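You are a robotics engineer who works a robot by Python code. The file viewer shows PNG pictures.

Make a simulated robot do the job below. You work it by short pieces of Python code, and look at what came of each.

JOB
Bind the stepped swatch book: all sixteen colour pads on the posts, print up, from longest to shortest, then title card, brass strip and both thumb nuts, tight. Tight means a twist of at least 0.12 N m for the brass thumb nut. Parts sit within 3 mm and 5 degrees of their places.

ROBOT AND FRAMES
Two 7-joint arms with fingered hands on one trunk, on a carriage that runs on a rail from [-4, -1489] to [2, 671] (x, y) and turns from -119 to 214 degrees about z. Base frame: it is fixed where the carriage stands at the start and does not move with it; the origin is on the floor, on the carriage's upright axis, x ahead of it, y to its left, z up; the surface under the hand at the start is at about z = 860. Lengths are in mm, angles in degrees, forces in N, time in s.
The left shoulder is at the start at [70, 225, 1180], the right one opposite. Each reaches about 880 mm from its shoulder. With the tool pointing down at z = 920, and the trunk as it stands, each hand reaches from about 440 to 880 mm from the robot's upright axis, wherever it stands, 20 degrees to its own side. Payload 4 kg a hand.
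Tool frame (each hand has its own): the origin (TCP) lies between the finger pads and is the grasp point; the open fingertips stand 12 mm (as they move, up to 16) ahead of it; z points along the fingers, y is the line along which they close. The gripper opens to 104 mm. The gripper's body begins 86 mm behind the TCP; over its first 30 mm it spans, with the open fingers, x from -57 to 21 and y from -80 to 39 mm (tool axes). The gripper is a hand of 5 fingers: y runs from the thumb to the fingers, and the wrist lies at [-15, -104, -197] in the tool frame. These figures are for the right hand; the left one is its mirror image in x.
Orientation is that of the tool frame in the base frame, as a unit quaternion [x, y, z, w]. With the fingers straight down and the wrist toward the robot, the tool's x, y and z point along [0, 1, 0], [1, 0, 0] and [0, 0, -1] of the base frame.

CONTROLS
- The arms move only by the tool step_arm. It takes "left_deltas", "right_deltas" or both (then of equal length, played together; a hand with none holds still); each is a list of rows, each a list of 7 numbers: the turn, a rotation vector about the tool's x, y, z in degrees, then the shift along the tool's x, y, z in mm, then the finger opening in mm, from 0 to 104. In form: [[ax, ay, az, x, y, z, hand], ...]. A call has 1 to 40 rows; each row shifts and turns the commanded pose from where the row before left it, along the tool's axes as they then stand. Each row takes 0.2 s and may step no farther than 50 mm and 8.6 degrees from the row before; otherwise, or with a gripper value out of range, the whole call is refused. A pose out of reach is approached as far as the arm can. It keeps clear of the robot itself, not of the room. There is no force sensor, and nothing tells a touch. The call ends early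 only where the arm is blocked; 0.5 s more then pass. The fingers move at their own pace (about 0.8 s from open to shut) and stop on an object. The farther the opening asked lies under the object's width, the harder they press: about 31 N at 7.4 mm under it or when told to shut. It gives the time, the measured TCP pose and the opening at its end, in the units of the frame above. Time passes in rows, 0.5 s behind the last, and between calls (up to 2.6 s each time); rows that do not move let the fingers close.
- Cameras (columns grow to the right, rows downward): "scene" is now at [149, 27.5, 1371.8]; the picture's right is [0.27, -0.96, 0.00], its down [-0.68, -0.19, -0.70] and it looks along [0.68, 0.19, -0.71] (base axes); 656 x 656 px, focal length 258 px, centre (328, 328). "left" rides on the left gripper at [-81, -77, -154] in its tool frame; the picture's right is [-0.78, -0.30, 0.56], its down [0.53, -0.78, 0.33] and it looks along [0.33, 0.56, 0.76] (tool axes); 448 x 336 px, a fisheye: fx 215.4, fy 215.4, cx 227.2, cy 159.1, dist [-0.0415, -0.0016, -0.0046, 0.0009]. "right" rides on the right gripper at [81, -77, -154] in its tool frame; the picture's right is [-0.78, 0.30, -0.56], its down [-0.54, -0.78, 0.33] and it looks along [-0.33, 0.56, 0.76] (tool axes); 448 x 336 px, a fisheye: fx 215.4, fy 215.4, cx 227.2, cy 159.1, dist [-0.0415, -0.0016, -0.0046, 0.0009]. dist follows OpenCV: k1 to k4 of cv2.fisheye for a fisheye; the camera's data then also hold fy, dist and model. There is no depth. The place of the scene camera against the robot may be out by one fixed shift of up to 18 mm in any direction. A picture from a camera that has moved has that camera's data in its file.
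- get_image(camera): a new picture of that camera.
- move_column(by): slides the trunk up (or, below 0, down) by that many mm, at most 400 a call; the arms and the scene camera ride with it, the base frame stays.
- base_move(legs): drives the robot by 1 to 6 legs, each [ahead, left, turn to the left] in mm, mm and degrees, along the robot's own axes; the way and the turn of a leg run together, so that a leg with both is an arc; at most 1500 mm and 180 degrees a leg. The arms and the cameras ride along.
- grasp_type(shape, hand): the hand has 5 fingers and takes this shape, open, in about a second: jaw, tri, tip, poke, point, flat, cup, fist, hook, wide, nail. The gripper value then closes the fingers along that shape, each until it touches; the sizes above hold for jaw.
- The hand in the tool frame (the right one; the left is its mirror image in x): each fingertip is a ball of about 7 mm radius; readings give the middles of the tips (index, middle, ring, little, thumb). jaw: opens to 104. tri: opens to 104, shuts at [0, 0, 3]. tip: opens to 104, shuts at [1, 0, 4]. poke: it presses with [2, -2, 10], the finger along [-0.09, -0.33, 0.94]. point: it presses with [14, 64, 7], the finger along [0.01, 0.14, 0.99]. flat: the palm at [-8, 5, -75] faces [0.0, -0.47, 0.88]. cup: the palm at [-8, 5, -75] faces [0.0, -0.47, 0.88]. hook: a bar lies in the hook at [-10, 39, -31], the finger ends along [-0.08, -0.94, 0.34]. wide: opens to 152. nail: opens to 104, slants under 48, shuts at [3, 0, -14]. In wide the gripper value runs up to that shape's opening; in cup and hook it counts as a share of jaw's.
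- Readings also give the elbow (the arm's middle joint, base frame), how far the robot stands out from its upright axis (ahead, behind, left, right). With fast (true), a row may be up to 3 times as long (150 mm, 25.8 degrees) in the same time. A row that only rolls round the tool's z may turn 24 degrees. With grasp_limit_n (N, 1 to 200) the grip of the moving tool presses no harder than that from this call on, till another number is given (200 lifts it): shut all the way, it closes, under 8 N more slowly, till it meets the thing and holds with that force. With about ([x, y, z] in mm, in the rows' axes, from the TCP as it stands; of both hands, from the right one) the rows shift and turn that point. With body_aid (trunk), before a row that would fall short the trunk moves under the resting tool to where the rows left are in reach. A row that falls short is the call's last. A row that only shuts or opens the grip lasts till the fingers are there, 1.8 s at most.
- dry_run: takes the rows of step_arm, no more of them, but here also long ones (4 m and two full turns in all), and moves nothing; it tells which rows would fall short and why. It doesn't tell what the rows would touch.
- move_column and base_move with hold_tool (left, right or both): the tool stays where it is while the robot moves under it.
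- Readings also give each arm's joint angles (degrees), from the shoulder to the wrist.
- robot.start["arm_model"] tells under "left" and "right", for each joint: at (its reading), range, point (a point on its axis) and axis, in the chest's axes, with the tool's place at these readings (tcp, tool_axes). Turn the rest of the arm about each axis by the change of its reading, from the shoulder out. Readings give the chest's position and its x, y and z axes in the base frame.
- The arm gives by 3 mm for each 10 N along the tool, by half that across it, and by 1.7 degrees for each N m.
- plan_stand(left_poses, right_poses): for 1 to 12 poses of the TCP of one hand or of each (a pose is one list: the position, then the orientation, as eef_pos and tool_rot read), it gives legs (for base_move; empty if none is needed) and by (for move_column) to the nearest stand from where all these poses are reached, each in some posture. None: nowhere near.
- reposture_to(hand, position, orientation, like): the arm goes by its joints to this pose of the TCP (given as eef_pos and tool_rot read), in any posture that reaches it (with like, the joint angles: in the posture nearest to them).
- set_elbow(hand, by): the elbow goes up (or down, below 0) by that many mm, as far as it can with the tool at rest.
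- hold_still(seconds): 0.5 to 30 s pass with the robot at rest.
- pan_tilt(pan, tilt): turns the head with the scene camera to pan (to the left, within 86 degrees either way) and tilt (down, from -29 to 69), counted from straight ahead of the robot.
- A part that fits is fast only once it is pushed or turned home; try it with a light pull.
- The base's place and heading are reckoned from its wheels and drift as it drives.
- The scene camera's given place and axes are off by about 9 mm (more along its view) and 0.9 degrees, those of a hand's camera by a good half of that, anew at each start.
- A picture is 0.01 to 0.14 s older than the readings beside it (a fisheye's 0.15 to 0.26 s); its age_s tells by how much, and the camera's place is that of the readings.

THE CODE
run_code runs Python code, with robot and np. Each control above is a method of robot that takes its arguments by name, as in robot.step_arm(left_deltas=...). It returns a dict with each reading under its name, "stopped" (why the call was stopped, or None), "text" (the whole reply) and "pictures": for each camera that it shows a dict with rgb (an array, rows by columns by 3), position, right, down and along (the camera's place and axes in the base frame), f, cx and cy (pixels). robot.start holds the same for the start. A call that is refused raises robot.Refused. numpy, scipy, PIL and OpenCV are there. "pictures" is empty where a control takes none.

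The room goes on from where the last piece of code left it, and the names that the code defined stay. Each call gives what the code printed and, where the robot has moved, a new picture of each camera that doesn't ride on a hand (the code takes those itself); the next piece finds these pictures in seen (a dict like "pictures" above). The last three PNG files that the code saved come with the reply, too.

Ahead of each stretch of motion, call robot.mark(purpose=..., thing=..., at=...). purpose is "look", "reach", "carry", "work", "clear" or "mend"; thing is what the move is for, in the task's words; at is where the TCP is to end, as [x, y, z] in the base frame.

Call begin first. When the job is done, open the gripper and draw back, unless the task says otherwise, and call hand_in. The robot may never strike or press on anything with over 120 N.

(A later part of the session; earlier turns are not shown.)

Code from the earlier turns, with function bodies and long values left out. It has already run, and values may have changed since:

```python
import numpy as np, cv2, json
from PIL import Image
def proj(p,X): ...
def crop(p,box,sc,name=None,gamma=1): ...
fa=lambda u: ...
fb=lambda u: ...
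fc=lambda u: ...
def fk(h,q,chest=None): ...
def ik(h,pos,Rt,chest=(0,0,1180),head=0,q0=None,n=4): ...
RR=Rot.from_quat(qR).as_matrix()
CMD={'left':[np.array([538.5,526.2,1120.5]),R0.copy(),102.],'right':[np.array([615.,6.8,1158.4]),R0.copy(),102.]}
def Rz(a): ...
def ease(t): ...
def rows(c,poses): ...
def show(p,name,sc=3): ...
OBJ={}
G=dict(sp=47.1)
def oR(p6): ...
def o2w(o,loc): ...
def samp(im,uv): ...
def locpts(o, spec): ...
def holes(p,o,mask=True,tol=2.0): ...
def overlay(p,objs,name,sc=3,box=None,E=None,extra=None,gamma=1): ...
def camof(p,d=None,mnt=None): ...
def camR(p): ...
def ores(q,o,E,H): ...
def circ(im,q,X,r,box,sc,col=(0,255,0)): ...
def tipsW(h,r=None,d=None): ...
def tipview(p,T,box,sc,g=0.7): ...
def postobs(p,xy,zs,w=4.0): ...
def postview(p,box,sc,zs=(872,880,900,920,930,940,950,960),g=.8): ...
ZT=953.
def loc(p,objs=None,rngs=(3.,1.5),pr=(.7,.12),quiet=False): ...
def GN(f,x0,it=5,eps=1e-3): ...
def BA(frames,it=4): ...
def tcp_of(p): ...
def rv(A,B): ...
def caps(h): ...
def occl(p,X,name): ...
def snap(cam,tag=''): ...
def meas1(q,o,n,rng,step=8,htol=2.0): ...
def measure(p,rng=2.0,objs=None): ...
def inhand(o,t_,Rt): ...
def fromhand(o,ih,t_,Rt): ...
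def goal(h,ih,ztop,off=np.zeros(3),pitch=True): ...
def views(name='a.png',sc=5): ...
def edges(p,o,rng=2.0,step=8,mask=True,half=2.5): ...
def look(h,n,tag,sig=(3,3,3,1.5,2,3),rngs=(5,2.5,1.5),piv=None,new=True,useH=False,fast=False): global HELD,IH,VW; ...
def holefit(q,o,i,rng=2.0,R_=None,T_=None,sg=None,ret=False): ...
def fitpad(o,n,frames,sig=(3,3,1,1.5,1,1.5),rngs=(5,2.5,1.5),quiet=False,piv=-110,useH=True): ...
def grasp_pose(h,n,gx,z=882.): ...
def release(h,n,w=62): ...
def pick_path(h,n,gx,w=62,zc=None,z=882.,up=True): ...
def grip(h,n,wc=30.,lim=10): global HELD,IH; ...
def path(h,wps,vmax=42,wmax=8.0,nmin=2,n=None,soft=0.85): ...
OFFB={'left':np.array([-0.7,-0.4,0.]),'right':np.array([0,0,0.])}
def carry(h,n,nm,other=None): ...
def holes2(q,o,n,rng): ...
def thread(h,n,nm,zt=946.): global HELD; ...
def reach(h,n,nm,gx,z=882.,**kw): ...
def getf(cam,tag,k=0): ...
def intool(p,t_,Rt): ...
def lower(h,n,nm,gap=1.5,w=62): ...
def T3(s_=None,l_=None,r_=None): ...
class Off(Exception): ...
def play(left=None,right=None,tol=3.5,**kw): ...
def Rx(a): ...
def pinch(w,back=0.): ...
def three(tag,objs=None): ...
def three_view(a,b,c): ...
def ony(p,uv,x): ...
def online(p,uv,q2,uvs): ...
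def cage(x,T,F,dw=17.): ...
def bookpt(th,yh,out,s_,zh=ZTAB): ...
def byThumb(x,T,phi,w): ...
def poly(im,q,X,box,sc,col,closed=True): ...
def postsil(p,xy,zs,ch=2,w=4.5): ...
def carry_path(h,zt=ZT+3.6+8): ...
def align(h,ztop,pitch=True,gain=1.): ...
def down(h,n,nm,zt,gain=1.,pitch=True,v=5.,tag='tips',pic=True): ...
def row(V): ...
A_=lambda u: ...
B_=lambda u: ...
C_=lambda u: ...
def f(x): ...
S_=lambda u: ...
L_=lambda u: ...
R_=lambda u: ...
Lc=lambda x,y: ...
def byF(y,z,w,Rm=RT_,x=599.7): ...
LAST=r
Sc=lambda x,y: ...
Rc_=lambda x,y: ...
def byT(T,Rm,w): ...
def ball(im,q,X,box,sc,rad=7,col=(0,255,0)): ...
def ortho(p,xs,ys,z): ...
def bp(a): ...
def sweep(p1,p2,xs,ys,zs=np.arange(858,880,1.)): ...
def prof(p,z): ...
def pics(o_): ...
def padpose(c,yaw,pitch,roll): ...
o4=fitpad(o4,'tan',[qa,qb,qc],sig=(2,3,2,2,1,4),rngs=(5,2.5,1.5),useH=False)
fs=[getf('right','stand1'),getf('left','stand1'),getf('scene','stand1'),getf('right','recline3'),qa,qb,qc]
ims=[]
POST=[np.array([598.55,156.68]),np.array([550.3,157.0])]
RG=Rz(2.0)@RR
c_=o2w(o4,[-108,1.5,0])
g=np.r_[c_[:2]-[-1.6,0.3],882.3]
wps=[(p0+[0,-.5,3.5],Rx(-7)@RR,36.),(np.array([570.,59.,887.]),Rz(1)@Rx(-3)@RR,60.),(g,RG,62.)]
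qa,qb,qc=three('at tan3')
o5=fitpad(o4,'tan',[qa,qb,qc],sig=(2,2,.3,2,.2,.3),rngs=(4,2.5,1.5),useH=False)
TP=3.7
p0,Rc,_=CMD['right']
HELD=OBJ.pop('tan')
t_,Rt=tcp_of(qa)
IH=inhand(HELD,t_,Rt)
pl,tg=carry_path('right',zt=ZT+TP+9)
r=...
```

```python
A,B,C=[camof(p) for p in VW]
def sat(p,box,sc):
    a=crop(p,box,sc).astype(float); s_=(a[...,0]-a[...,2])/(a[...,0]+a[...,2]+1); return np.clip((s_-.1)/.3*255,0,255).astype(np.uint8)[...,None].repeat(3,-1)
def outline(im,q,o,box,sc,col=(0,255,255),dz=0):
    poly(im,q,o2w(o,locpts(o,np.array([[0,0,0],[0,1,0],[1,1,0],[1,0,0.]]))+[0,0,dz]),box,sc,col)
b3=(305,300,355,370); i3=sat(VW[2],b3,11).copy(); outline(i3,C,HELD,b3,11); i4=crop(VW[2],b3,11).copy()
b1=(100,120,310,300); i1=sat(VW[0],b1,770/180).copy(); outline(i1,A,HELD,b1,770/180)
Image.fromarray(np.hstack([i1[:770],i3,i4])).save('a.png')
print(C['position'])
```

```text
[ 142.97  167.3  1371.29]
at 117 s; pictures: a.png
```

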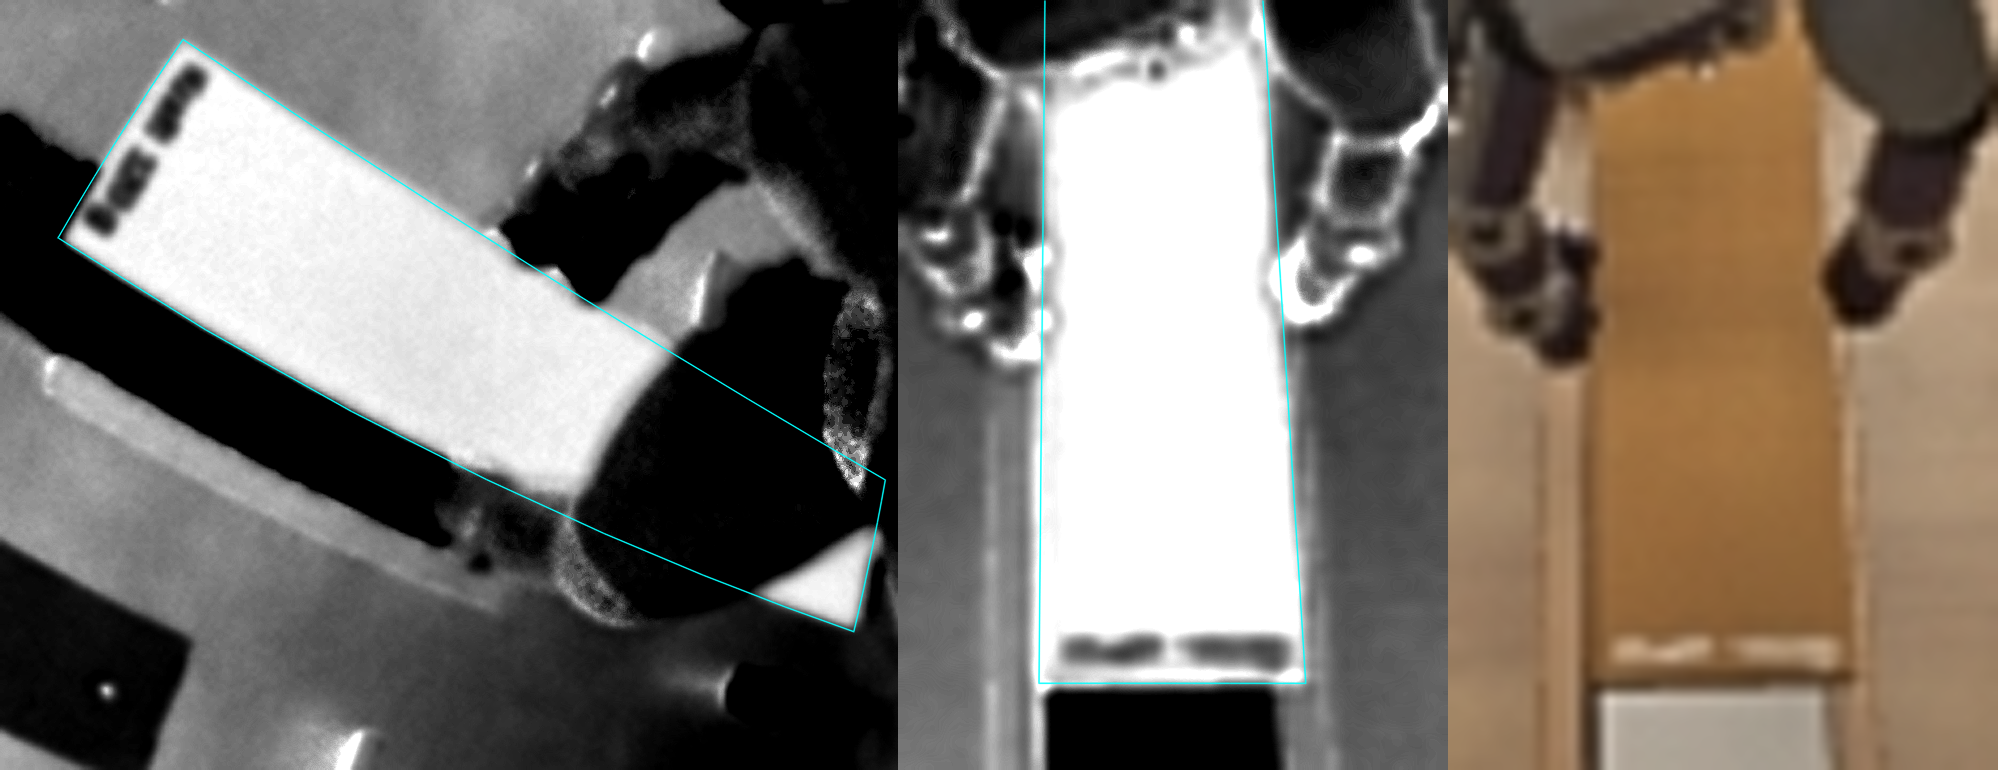

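```python
def look2(h,n,tag,useH=True,rngs=(4,2,1.5),pic=True,new=True,sig=(1.5,1.5,1.5,.7,2,2)):
    global HELD,VW,IH
    oh='right' if h=='left' else 'left'; ih0=IH
    if new: VW=[snap(h,tag),snap(oh,tag),snap('scene',tag)]
    o=fromhand(HELD,IH,*tcp_of(VW[0]))
    for p in VW: p['block']={n:o}; loc(p,pr=(1.,.2),quiet=True)
    t_,Rt=tcp_of(VW[0]); o=fromhand(HELD,IH,t_,Rt); hp=o2w(o,[[0,0,0],[-G['sp'],0,0]])
    print('off',t_-CMD[h][0],rv(Rt,CMD[h][1]),'sd',VW[0]['sd'][:3],'| by hand: err',(hp[:,:2]-np.array(POST)).ravel(),'z',hp[:,2])
    piv=((t_-o['p'][:3])@oR(o['p']))[0]
    HELD=fitpad(o,n,VW,sig=sig,rngs=rngs,piv=piv,useH=useH); IH=inhand(HELD,t_,Rt)
    hs=o2w(HELD,[[0,0,0],[-G['sp'],0,0]]); er=hs[:,:2]-np.array(POST)
    cnt=[0 if M[0] is None else len(M[0]) for M in HELD['M']]
    print('FIT err',er.ravel(),'z',hs[:,2],'edges',cnt,'in-hand move',IH[0]-ih0[0],'width',LAST[h+'_width'])
    if pic: views()
    return dict(err=er,z=hs[:,2],zp=hp[:,2],cnt=cnt,off=t_-CMD[h][0],dz=hs[:,2]-hp[:,2])
def sink(h,n,nm,zt,gain=1.,pitch=False,v=3.,tag='tips',still=2,**kw):
    k2=align(h,zt,pitch,gain); p0,Rc,w=CMD[h]
    zh=o2w(HELD,[-G['sp']/2,0,0])[2]; k2[0][2]=p0[2]+(zt-zh)+(k2[0][2]-align(h,zt,False,gain)[0][2])
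    print('corr',(k2[0]-p0),rv(k2[1],Rc))
    robot.mark(purpose="carry",thing=nm,at=k2[0].tolist())
    dz=k2[0][2]-p0[2]; N=max(2,int(np.ceil(abs(dz)/v))); pl=[]
    for i in range(1,N+1):
        t=.5*i/N+.5*ease(i/N); pl.append([np.r_[k2[0][:2],p0[2]+dz*t],k2[1],w])
    play(**{h:pl+[pl[-1]]*still})
    return look2(h,n,tag,**kw)
S=sink('right','tan','tan colour pad',ZT+TP+1.3)
```

```text
corr [ 0.33  1.51 -6.02] [0.   0.   0.12]
right cmd [490.88 159.61 961.46] err [0.82 0.99 0.34] rot [ 0.23 -0.12 -0.16] w 35.4 t 118.5 n 5
off [0.02 0.89 0.23] [ 0.02 -0.02 -0.1 ] sd [0.22 0.25 0.34] | by hand: err [ 1.23 -0.27  1.17 -0.19] z [959.5  959.51]
tan pose [599.14 154.69 957.45  -1.27   1.23   2.12] dx [-0.6  -0.21  0.26 -0.8   1.22  0.54] sd [0.19 0.17 0.26 0.16 0.2  0.52]
    right s0:11/-0.12 s1:19/-0.19 s2:3/-0.59 s3:2/0.10 H None []
    left s0:17/0.17 s1:19/-0.03 s2:7/0.19 H [0. 1.] [-0.05 -0.09 -0.06 -0.1 ]
    scene s0:12/-0.03 s1:12/0.01 H None []
FIT err [ 0.59 -1.99  0.54 -1.24] z [957.45 958.49] edges [35, 43, 24] in-hand move [ 0.62 -1.74  2.05] width 35.4
at 119 s; pictures: scene, a.png
```

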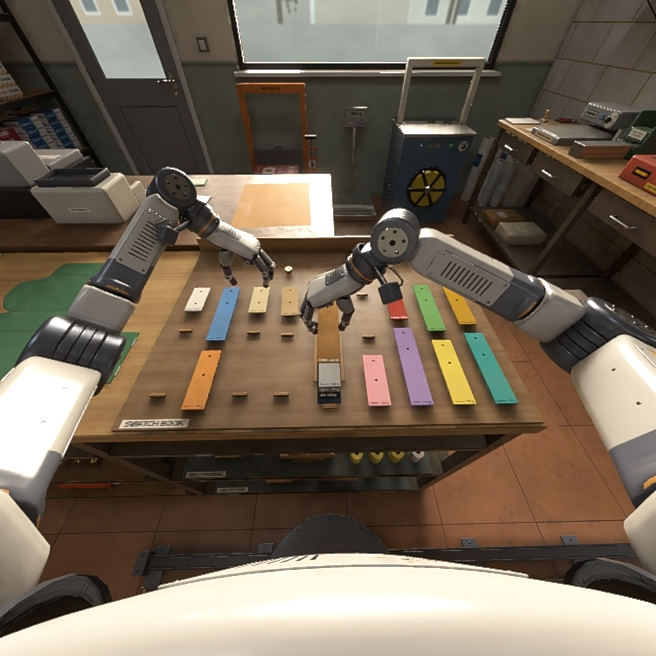

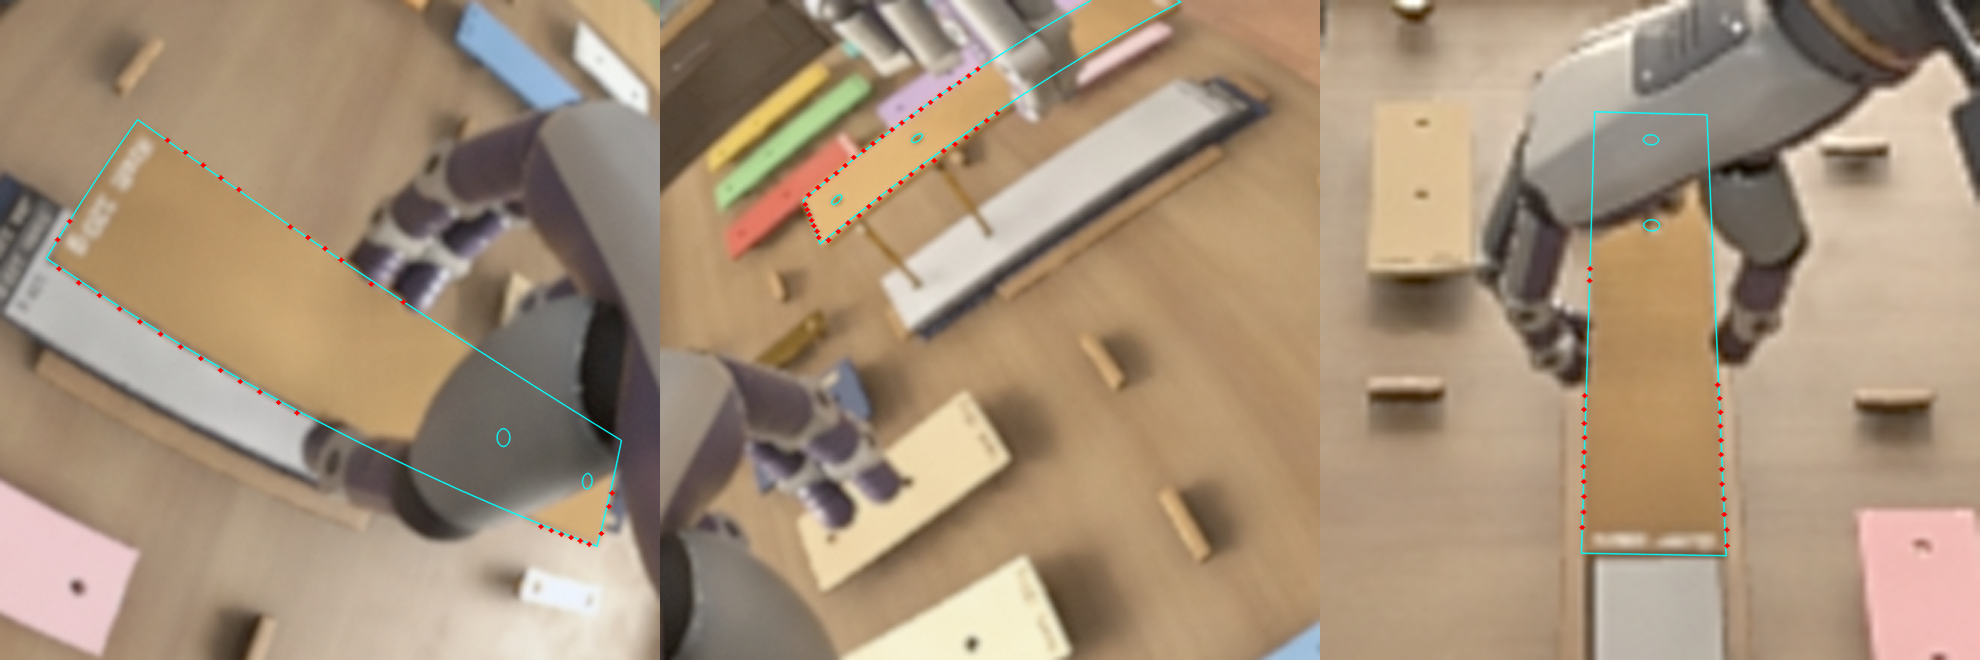

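```python
print(LAST['right_fingertips'])
LAST=robot.hold_still(seconds=0.5); print(LAST['right_fingertips'])
S=look2('right','tan','tips2')
```

```text
[[8.2, 24.7, 4.4], [-8.3, 25.1, 4.1], [-25.5, -3.9, -65.6], [-36.7, -5.3, -69.4], [-0.8, -29.4, 3.0]]
[[8.2, 24.7, 4.4], [-8.3, 25.1, 4.1], [-25.5, -3.9, -65.6], [-36.7, -5.3, -69.4], [-0.8, -29.4, 3.0]]
off [-0.04  1.01  0.23] [ 0.04 -0.02 -0.09] sd [0.22 0.25 0.34] | by hand: err [ 0.53 -1.84  0.49 -1.1 ] z [957.46 958.5 ]
tan pose [599.16 154.89 957.42  -1.23   1.21   2.27] dx [ 0.08 -0.   -0.07  0.03 -0.01  0.13] sd [0.19 0.17 0.27 0.16 0.21 0.52]
    right s0:9/-0.15 s1:19/-0.12 s2:4/-0.56 s3:2/0.10 H None []
    left s0:17/0.08 s1:19/0.04 s2:7/0.21 H [0. 1.] [-0.07 -0.06 -0.05 -0.16]
    scene s0:12/0.03 s1:12/-0.05 H None []
FIT err [ 0.61 -1.79  0.57 -1.08] z [957.42 958.44] edges [34, 43, 24] in-hand move [-0.08  0.05  0.05] width 35.4
at 119 s; pictures: scene, a.png
```

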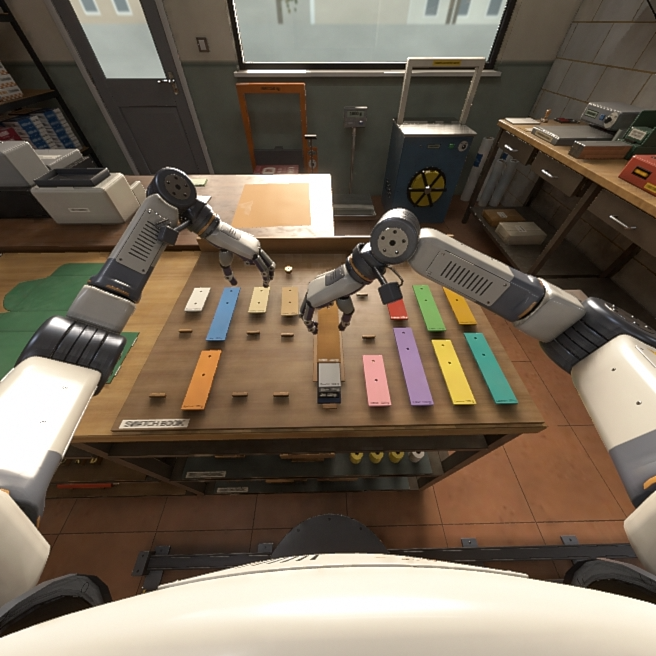

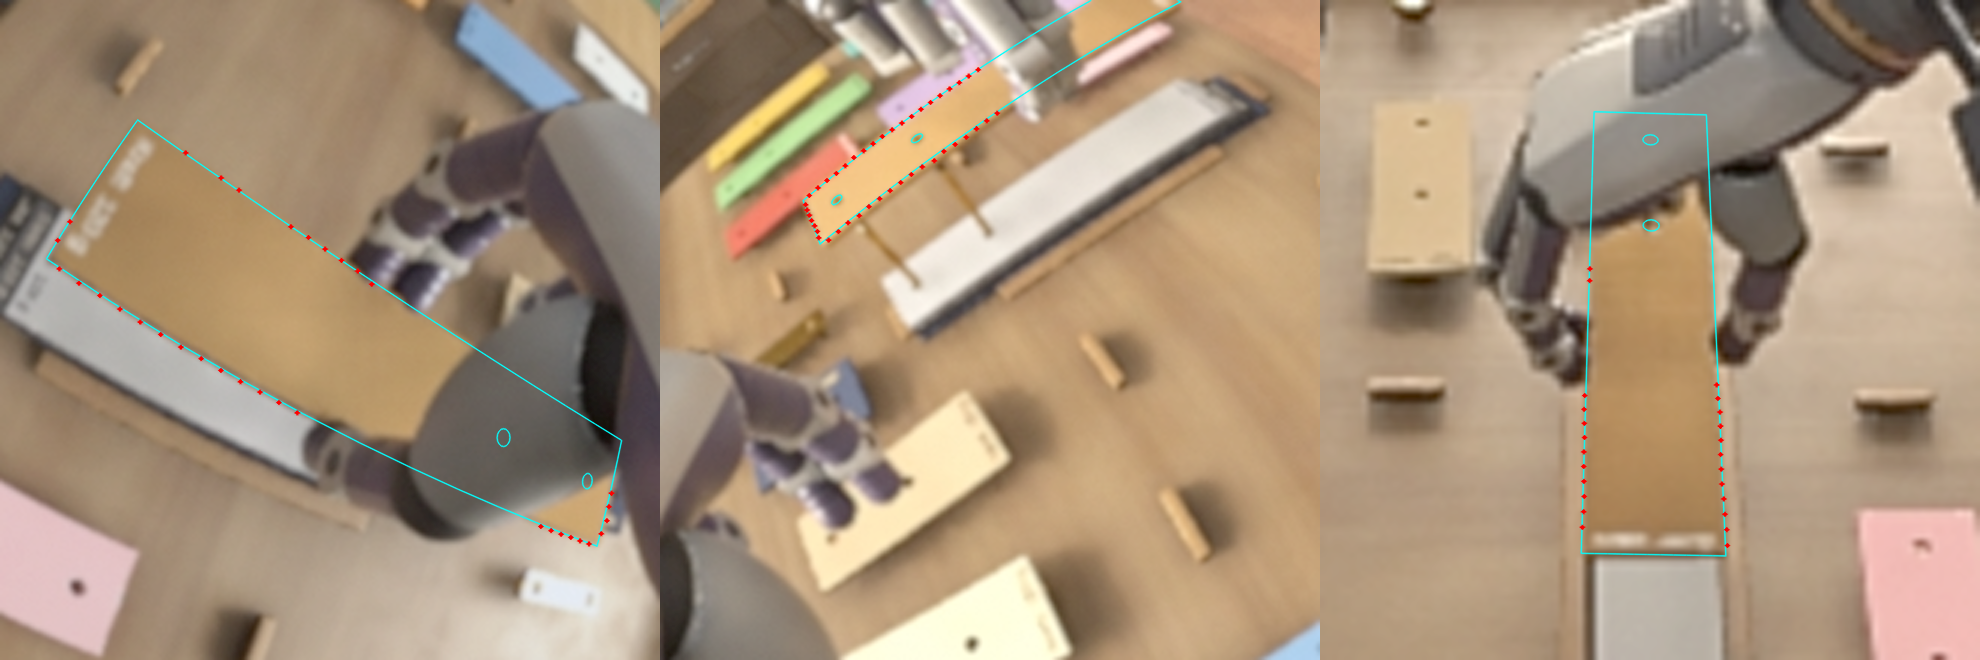

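```python
S=sink('right','tan','tan colour pad',S['z'].mean(),tag='tips3',pic=False); print(LAST['right_fingertips'])
```

```text
corr [-0.66  0.14  0.  ] [0.   0.   0.88]
right cmd [490.23 159.75 961.46] err [-0.23  1.25  1.24] rot [ 0.11 -0.   -0.24] w 35.3 t 119.9 n 4
off [-0.38  0.74  0.14] [ 0.03  0.04 -0.21] sd [0.23 0.25 0.34] | by hand: err [-0.33 -0.5  -0.38 -0.42] z [957.21 958.28]
tan pose [598.29 156.04 957.26  -0.5    1.36   2.44] dx [ 0.07 -0.1   0.23 -0.02  0.09  0.17] sd [0.18 0.19 0.29 0.17 0.21 0.54]
    right s0:8/-0.08 s1:19/-0.14 s2:4/-0.79 s3:3/-0.08 H None []
    left s0:17/0.03 s1:17/0.03 s2:7/0.29 H [0. 1.] [-0.12 -0.07  0.22 -0.02]
    scene s0:13/-0.41 s1:11/0.01 H None []
FIT err [-0.26 -0.64 -0.31 -0.54] z [957.26 958.41] edges [34, 41, 24] in-hand move [-0.06 -0.14 -0.06] width 35.3
[[8.2, 24.7, 4.4], [-8.3, 25.1, 4.1], [-25.5, -3.9, -65.6], [-36.7, -5.3, -69.4], [-0.8, -29.4, 3.0]]
at 120 s; pictures: scene
```

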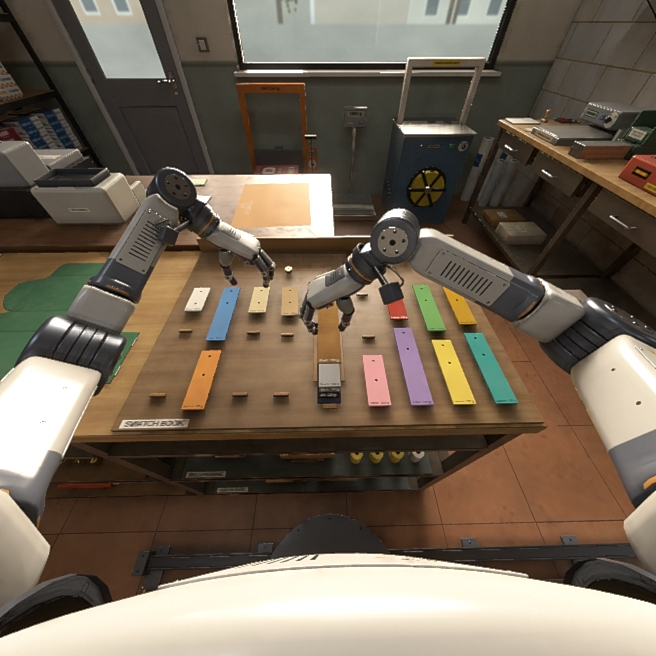

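```python
def sink(h,n,nm,zt,gain=1.,pitch=False,v=3.,tag='tips',still=2,lead=0,**kw):
    k2=align(h,zt,pitch,gain); p0,Rc,w=CMD[h]
    zh=o2w(HELD,[-G['sp']/2,0,0])[2]; k2[0][2]=p0[2]+(zt-zh)+(k2[0][2]-align(h,zt,False,gain)[0][2])
    print('corr',(k2[0]-p0),rv(k2[1],Rc))
    robot.mark(purpose="carry",thing=nm,at=k2[0].tolist())
    dz=k2[0][2]-p0[2]; N=max(2,int(np.ceil(abs(dz)/v))); pl=[[np.r_[k2[0][:2],p0[2]],k2[1],w]]*lead
    for i in range(1,N+1):
        t=.5*i/N+.5*ease(i/N); pl.append([np.r_[k2[0][:2],p0[2]+dz*t],k2[1],w])
    play(**{h:pl+[pl[-1]]*still})
    return look2(h,n,tag,**kw)
def zoomobs(name='b.png'):
    ob=VW[1]; q=camof(ob); u=proj(q,[574,157,o2w(HELD,[-24,0,0])[2]]).astype(int); y0=max(u[1]-35,0); crop(ob,(u[0]-45,y0,u[0]+45,y0+70),9,name,.8)
S=sink('right','tan','tan colour pad',952.3,tag='enter',lead=1,v=2,useH=False,rngs=(5,2.5,1.5)); zoomobs()
```

```text
corr [ 0.28  0.37 -5.54] [0.   0.   0.15]
right cmd [490.5  160.12 955.92] err [0.5  0.58 0.98] rot [ 0.11  0.   -0.39] w 35.1 t 121.2 n 6
off [-0.61  0.47  0.54] [ 0.08  0.03 -0.36] sd [0.21 0.24 0.33] | by hand: err [-0.21 -0.54 -0.26 -0.44] z [952.13 953.28]
tan pose [598.31 156.93 954.69  -0.25  -0.18   2.4 ] dx [-0.06  0.31 -0.37  0.25 -1.54 -0.08] sd [0.28 0.19 0.36 0.18 0.28 0.67]
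    right s0:7/-0.04 s1:19/-0.36 s2:3/-1.04 s3:2/0.17 H None []
    left s0:18/0.02 s1:11/0.27 s2:7/0.20 H None []
    scene s0:13/-0.55 s1:12/-0.02 H None []
FIT err [-0.24  0.25 -0.31  0.14] z [954.69 954.53] edges [31, 36, 25] in-hand move [ 0.03  0.8  -2.55] width 35.1
at 121 s; pictures: scene, a.png, b.png
```

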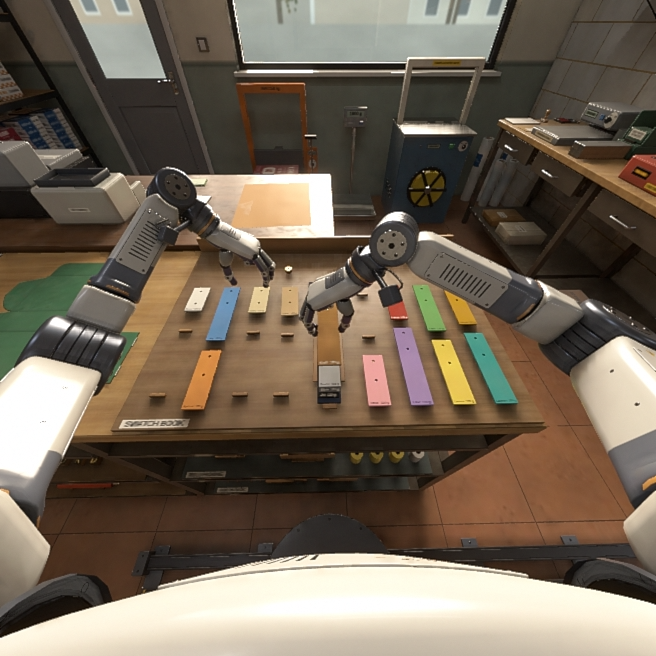

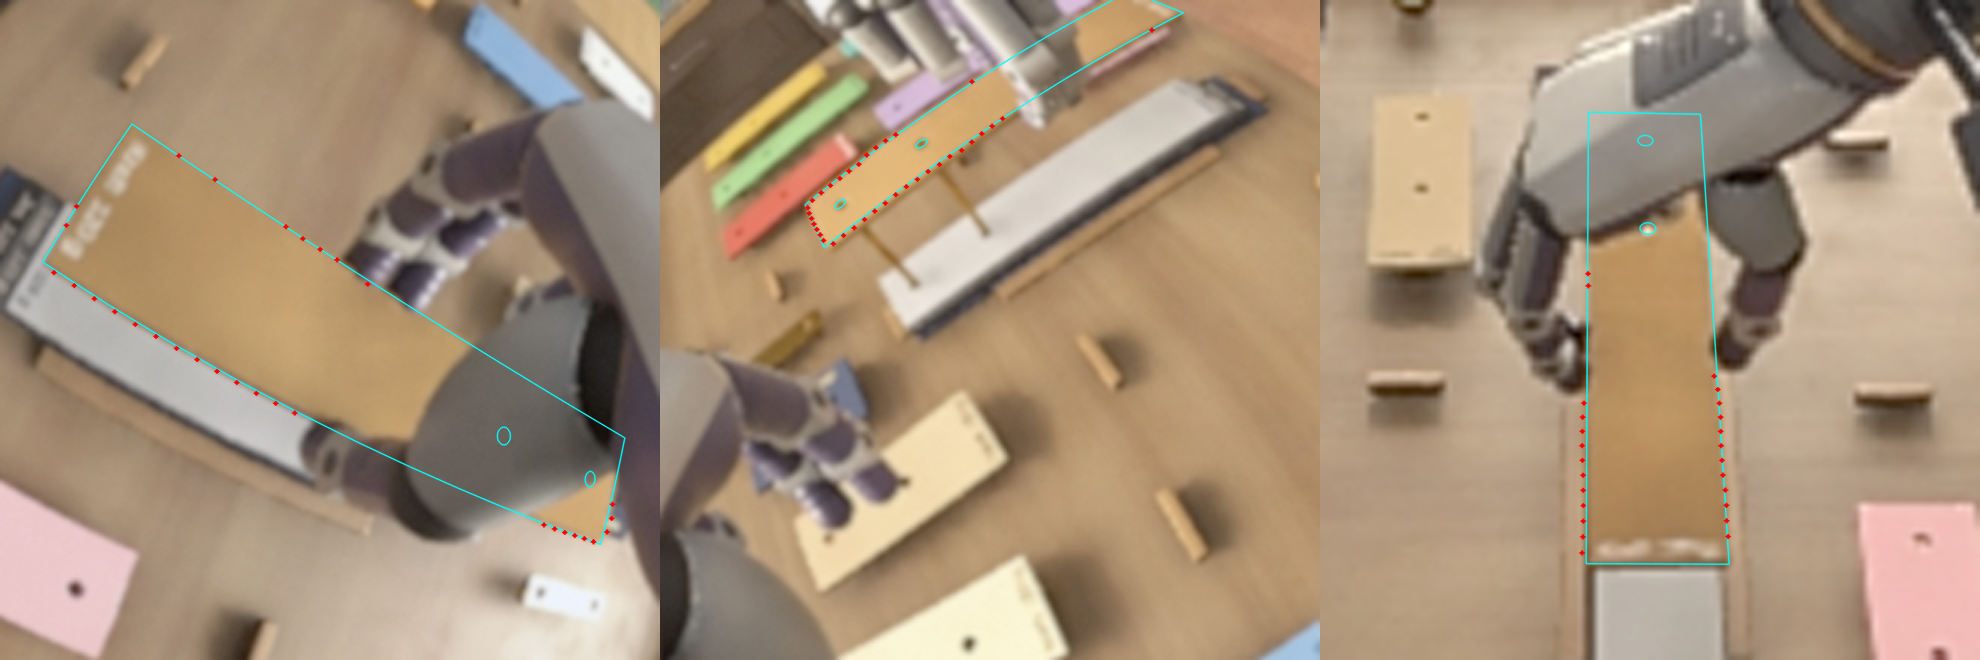

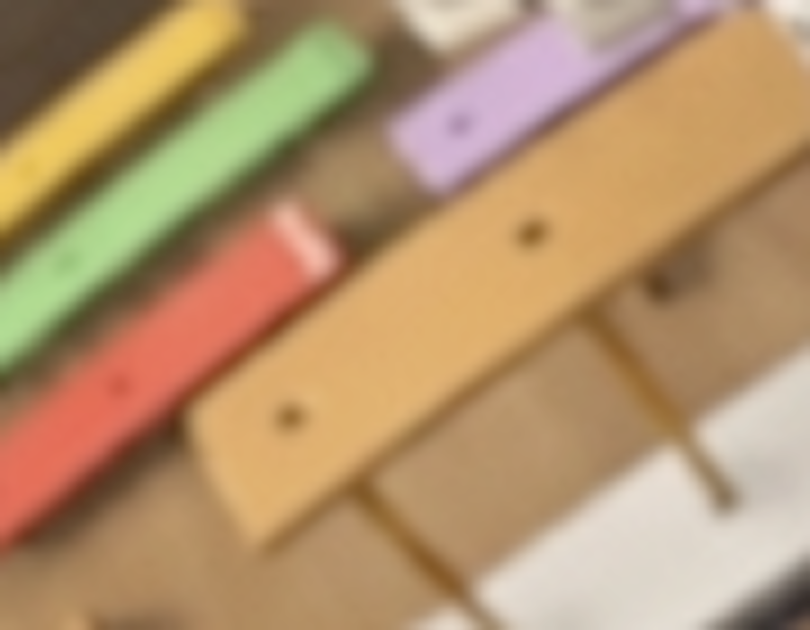

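```python
def tipzoom(p,i,hw=12,sc=22,zs=(936,949,951,953)):
    q=camof(p); u=proj(q,np.r_[POST[i],946]).astype(int); box=(u[0]-hw,u[1]-hw,u[0]+hw,u[1]+hw); im=crop(p,box,sc).copy(); raw=im.copy()
    for z in zs:
        X=np.r_[POST[i],z]; d=X-q['position']; e1=np.cross(d,[0,0,1.]); e1/=np.linalg.norm(e1)
        poly(im,q,[X-e1*2.5,X+e1*2.5],box,sc,(0,255,0),closed=False)
    return np.vstack([raw,im])
Image.fromarray(np.hstack([tipzoom(getf('left','lift1'),1),tipzoom(getf('right','stand1'),1,16,16.5),tipzoom(getf('right','onrests'),1,16,16.5)])).save('a.png')
```

```text
at 121 s; pictures: a.png
```

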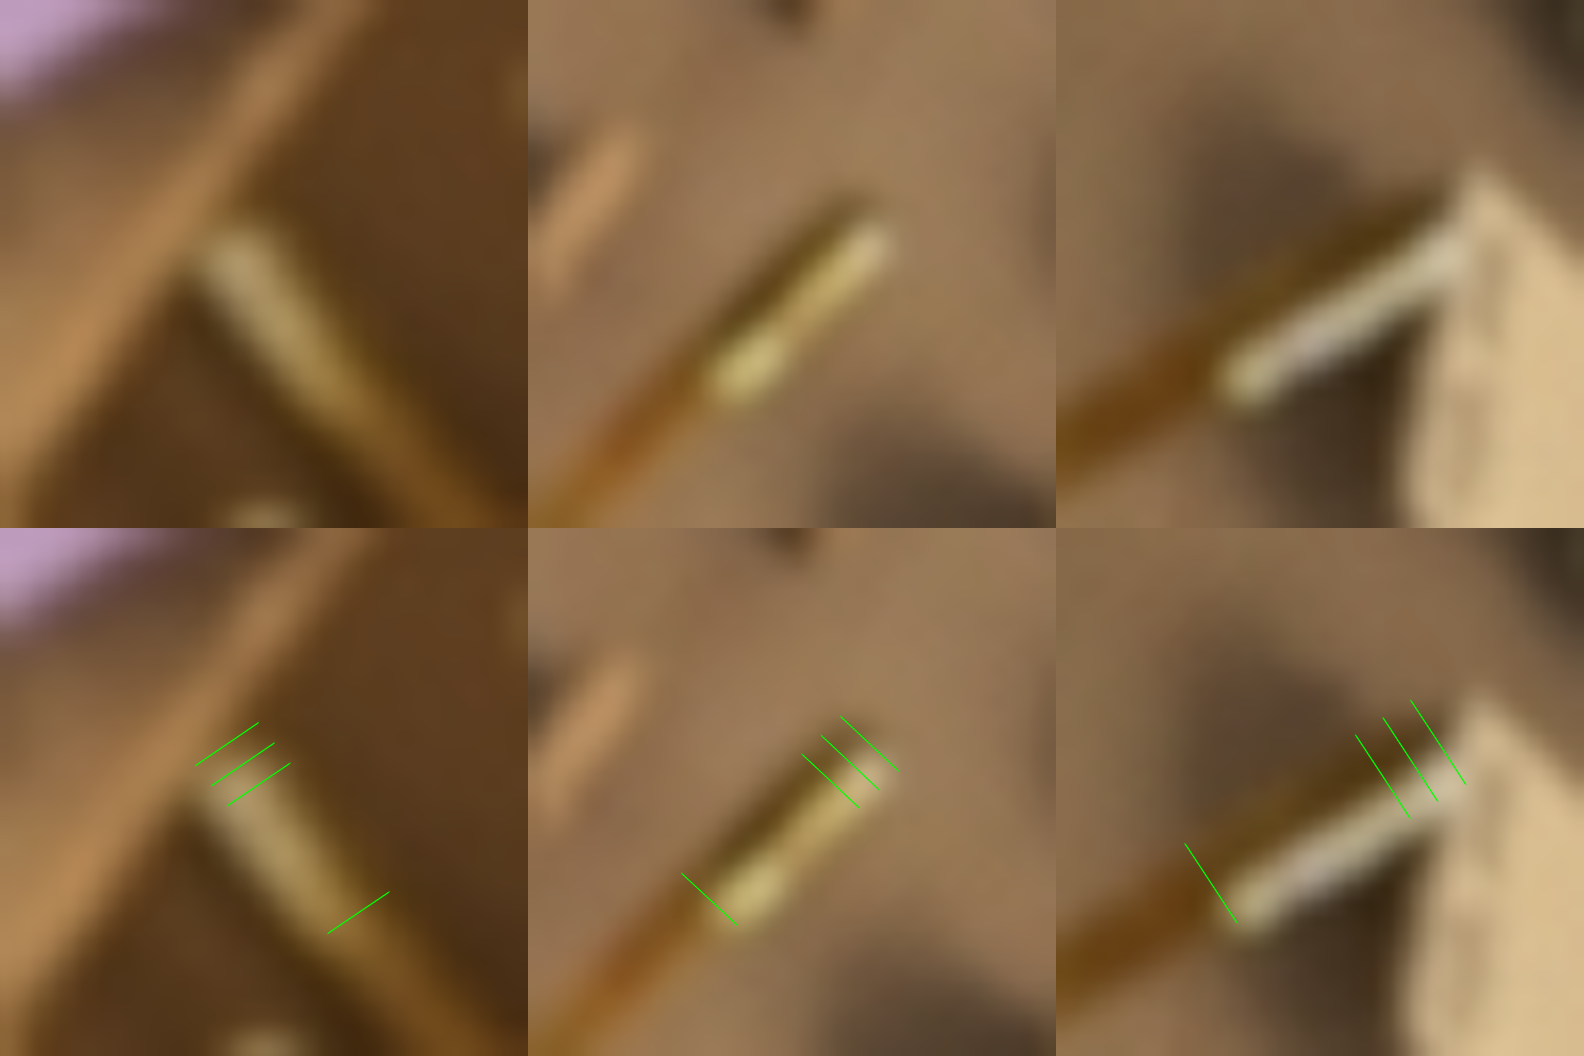

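```python
ZT=951.
def wiggle(h,n,nm,rad=.7,dz=-1.,N=8,a0=0,tag='wiggle',**kw):
    p0,Rc,w=CMD[h]; pl=[]
    for i in range(N):
        a=np.radians(a0)+2*np.pi*i/N*1.0; pl.append([p0+[rad*np.cos(a),rad*np.sin(a),dz*(i+1)/(N+1)],Rc,w])
    pl.append([p0+[0,0,dz],Rc,w]); robot.mark(purpose="carry",thing=nm,at=pl[-1][0].tolist())
    play(**{h:pl+[pl[-1]]}); return look2(h,n,tag,**kw)
S=wiggle('right','tan','tan colour pad',useH=False,rngs=(5,2.5,1.5)); zoomobs()
```

```text
right cmd [490.5  160.12 954.92] err [0.7  0.58 1.78] rot [ 0.11  0.   -0.39] w 35.4 t 123.3 n 10
off [-0.13  1.04  0.6 ] [ 0.05  0.06 -0.36] sd [0.21 0.24 0.33] | by hand: err [0.23 0.84 0.17 0.72] z [953.7  953.56]
tan pose [598.4  156.94 952.53  -0.55   0.54   2.28] dx [-0.37  0.02  0.16 -0.32  0.7  -0.1 ] sd [0.27 0.18 0.28 0.17 0.23 0.57]
    right s0:6/0.07 s1:19/-0.44 s2:4/-0.36 s3:3/0.19 H None []
    left s0:24/-0.03 s1:18/-0.00 s2:7/0.23 H None []
    scene s0:11/-0.29 s1:13/0.21 H None []
FIT err [-0.15  0.26 -0.21  0.4 ] z [952.53 952.99] edges [32, 49, 24] in-hand move [ 0.37 -0.58  1.16] width 35.4
at 123 s; pictures: scene, a.png, b.png
```

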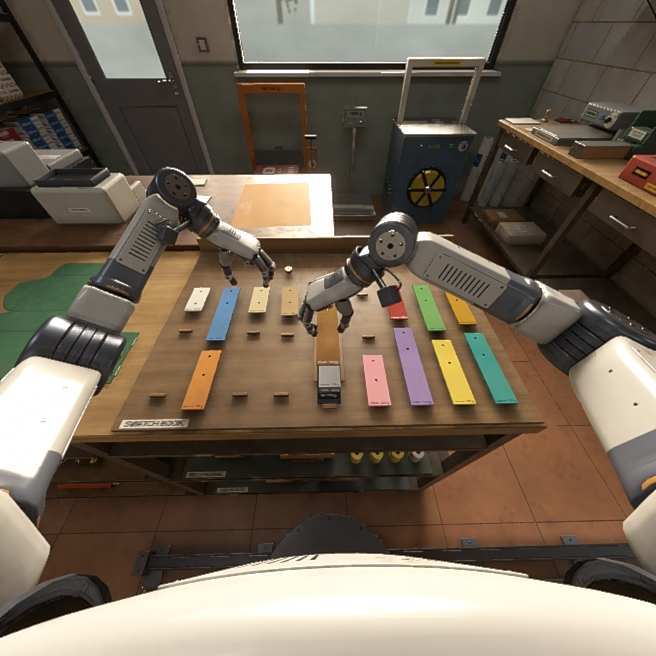

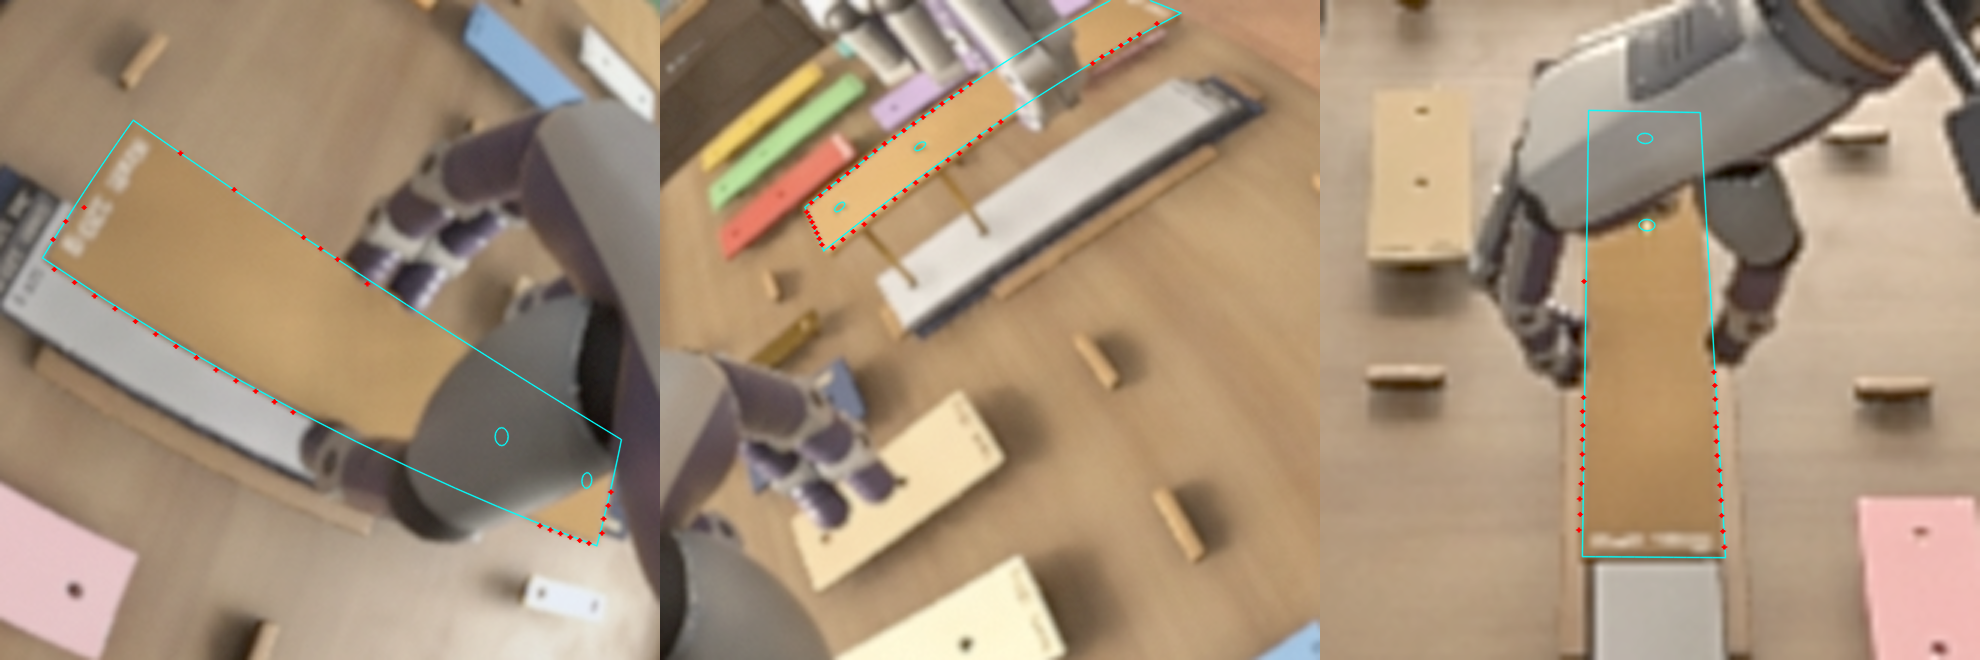

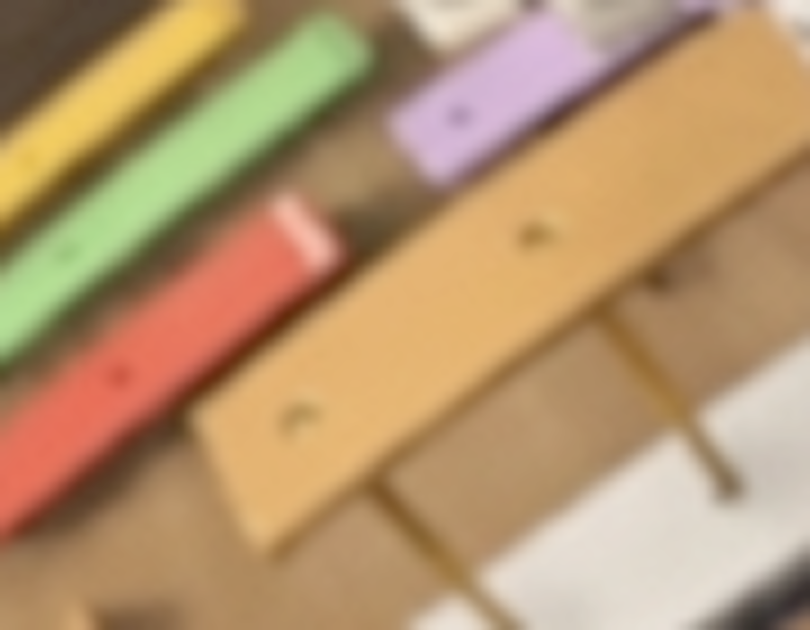

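```python
S=sink('right','tan','tan colour pad',942.,tag='in10',v=3,useH=False,rngs=(5,2.5,1.5),still=1); zoomobs()
```

```text
corr [  0.16  -0.63 -10.76] [0.  0.  0.2]
right cmd [490.66 159.49 944.16] err [ 0.94  0.71 -0.16] rot [ 0.23  0.   -0.13] w 35.4 t 124.5 n 5
off [-0.03  1.21  0.77] [ 0.04  0.03 -0.13] sd [0.19 0.22 0.32] | by hand: err [0.15 0.61 0.09 0.39] z [941.99 942.42]
tan pose [598.3  156.73 942.2   -0.28   0.74   1.45] dx [-0.39 -0.26  0.63 -0.15  0.23 -0.82] sd [0.25 0.18 0.26 0.18 0.21 0.56]
    right s0:4/0.04 s1:19/-0.45 s2:4/-0.32 s3:3/-0.52 H None []
    left s0:25/-0.03 s1:21/0.03 s2:7/-0.05 s3:1/0.89 H None []
    scene s0:11/-0.80 s1:12/0.18 H None []
FIT err [-0.25  0.05 -0.31 -0.03] z [942.2  942.82] edges [30, 54, 23] in-hand move [ 0.4  -0.55 -0.2 ] width 35.4
at 125 s; pictures: scene, a.png, b.png
```

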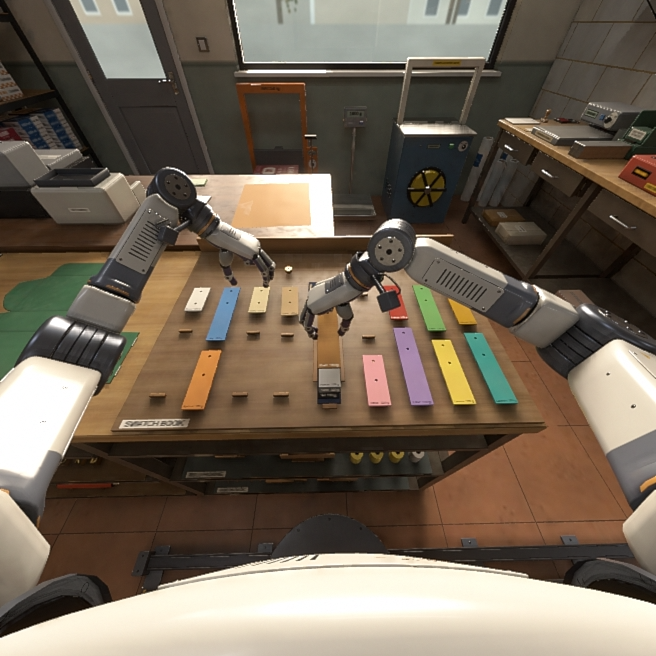

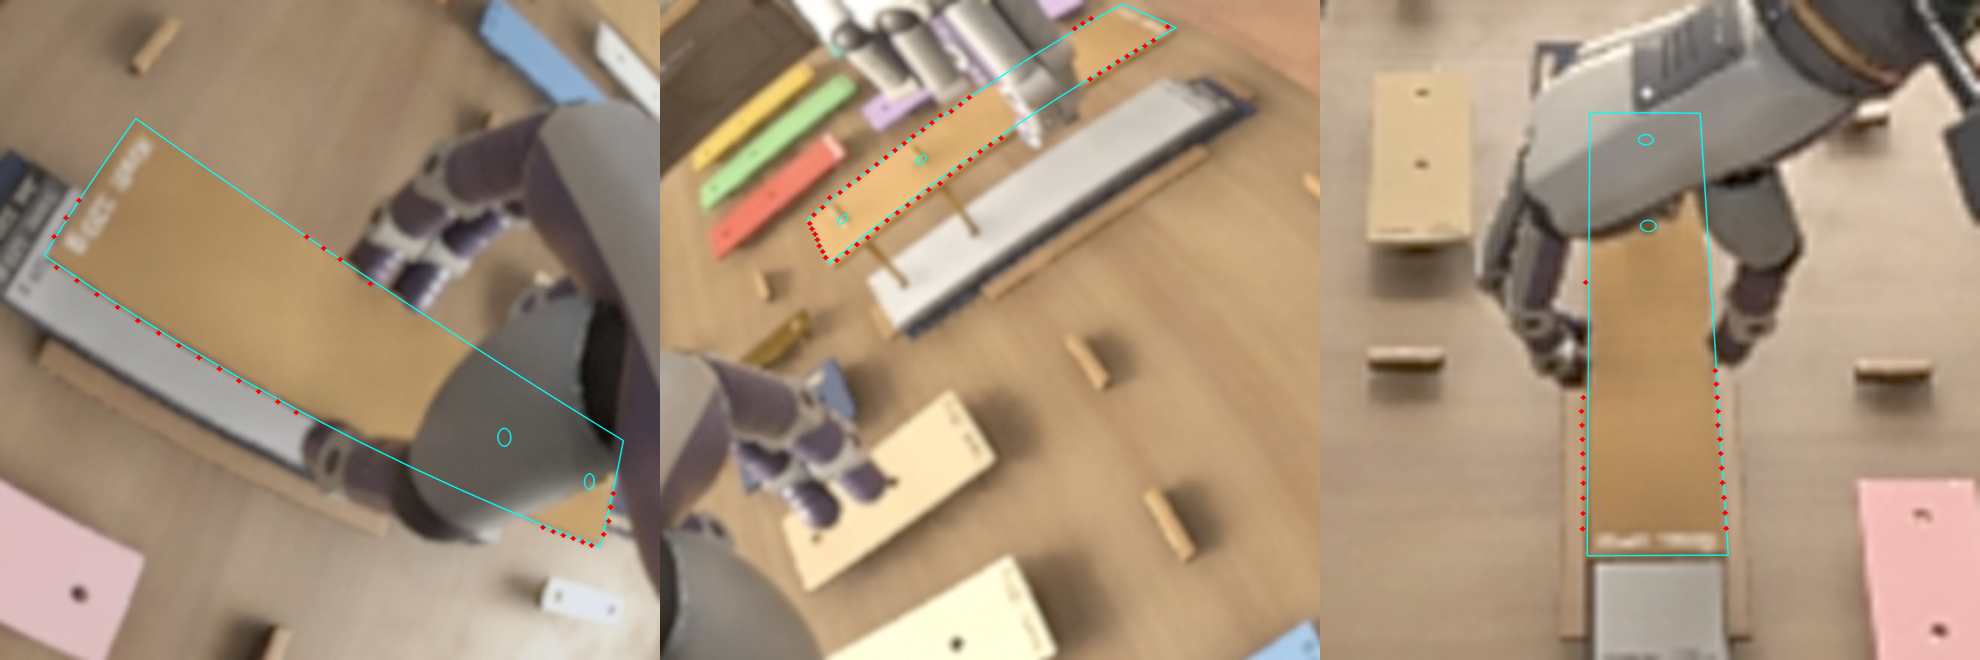

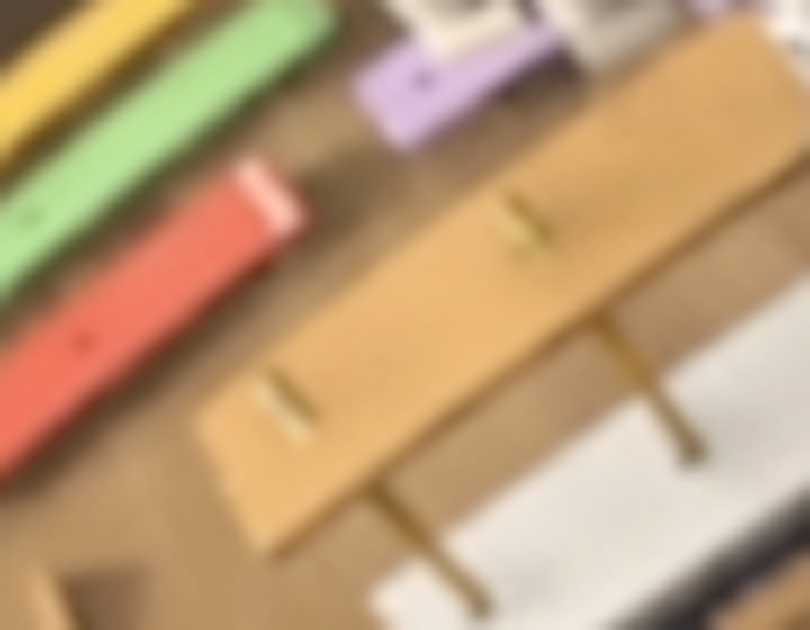

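```python
def drop(h,n,nm,dz,dxy=(0,0),v=9,tag='down',still=1,**kw):
    p0,Rc,w=CMD[h]; tg=p0+[dxy[0],dxy[1],dz]; robot.mark(purpose="carry",thing=nm,at=tg.tolist())
    N=max(2,int(np.ceil(abs(dz)/v))); pl=[[np.r_[p0[:2]+np.array(dxy)*min(1,2*i/N),p0[2]+dz*(.5*i/N+.5*ease(i/N))],Rc,w] for i in range(1,N+1)]
    play(**{h:pl+[pl[-1]]*still}); kw.setdefault('useH',False); kw.setdefault('rngs',(5,2.5,1.5))
    return look2(h,n,tag,**kw)
S=drop('right','tan','tan colour pad',-20,(-.4,-.3),v=6)
```

```text
right cmd [490.26 159.19 924.16] err [0.54 1.11 0.34] rot [ 0.23  0.   -0.13] w 35.1 t 125.7 n 5
off [-0.37  1.59  1.41] [ 0.06  0.11 -0.06] sd [0.17 0.19 0.32] | by hand: err [-0.99  0.27 -1.05  0.12] z [922.69 923.38]
tan pose [598.92 156.4  922.96  -0.56   0.43  -0.9 ] dx [ 1.35  0.12 -0.45 -0.35 -0.38 -2.36] sd [0.27 0.19 0.24 0.18 0.19 0.64]
    right s0:5/-0.57 s1:20/-0.39 s2:4/0.65 s3:2/0.19 H None []
    left s0:26/-1.06 s1:17/-0.17 s2:7/-0.07 s3:3/-0.01 H None []
    scene s0:4/-0.95 s1:12/-0.49 H None []
FIT err [ 0.37 -0.28  0.31 -0.13] z [922.96 923.33] edges [31, 53, 16] in-hand move [-1.36 -0.55 -0.27] width 35.1
at 126 s; pictures: scene, a.png
```

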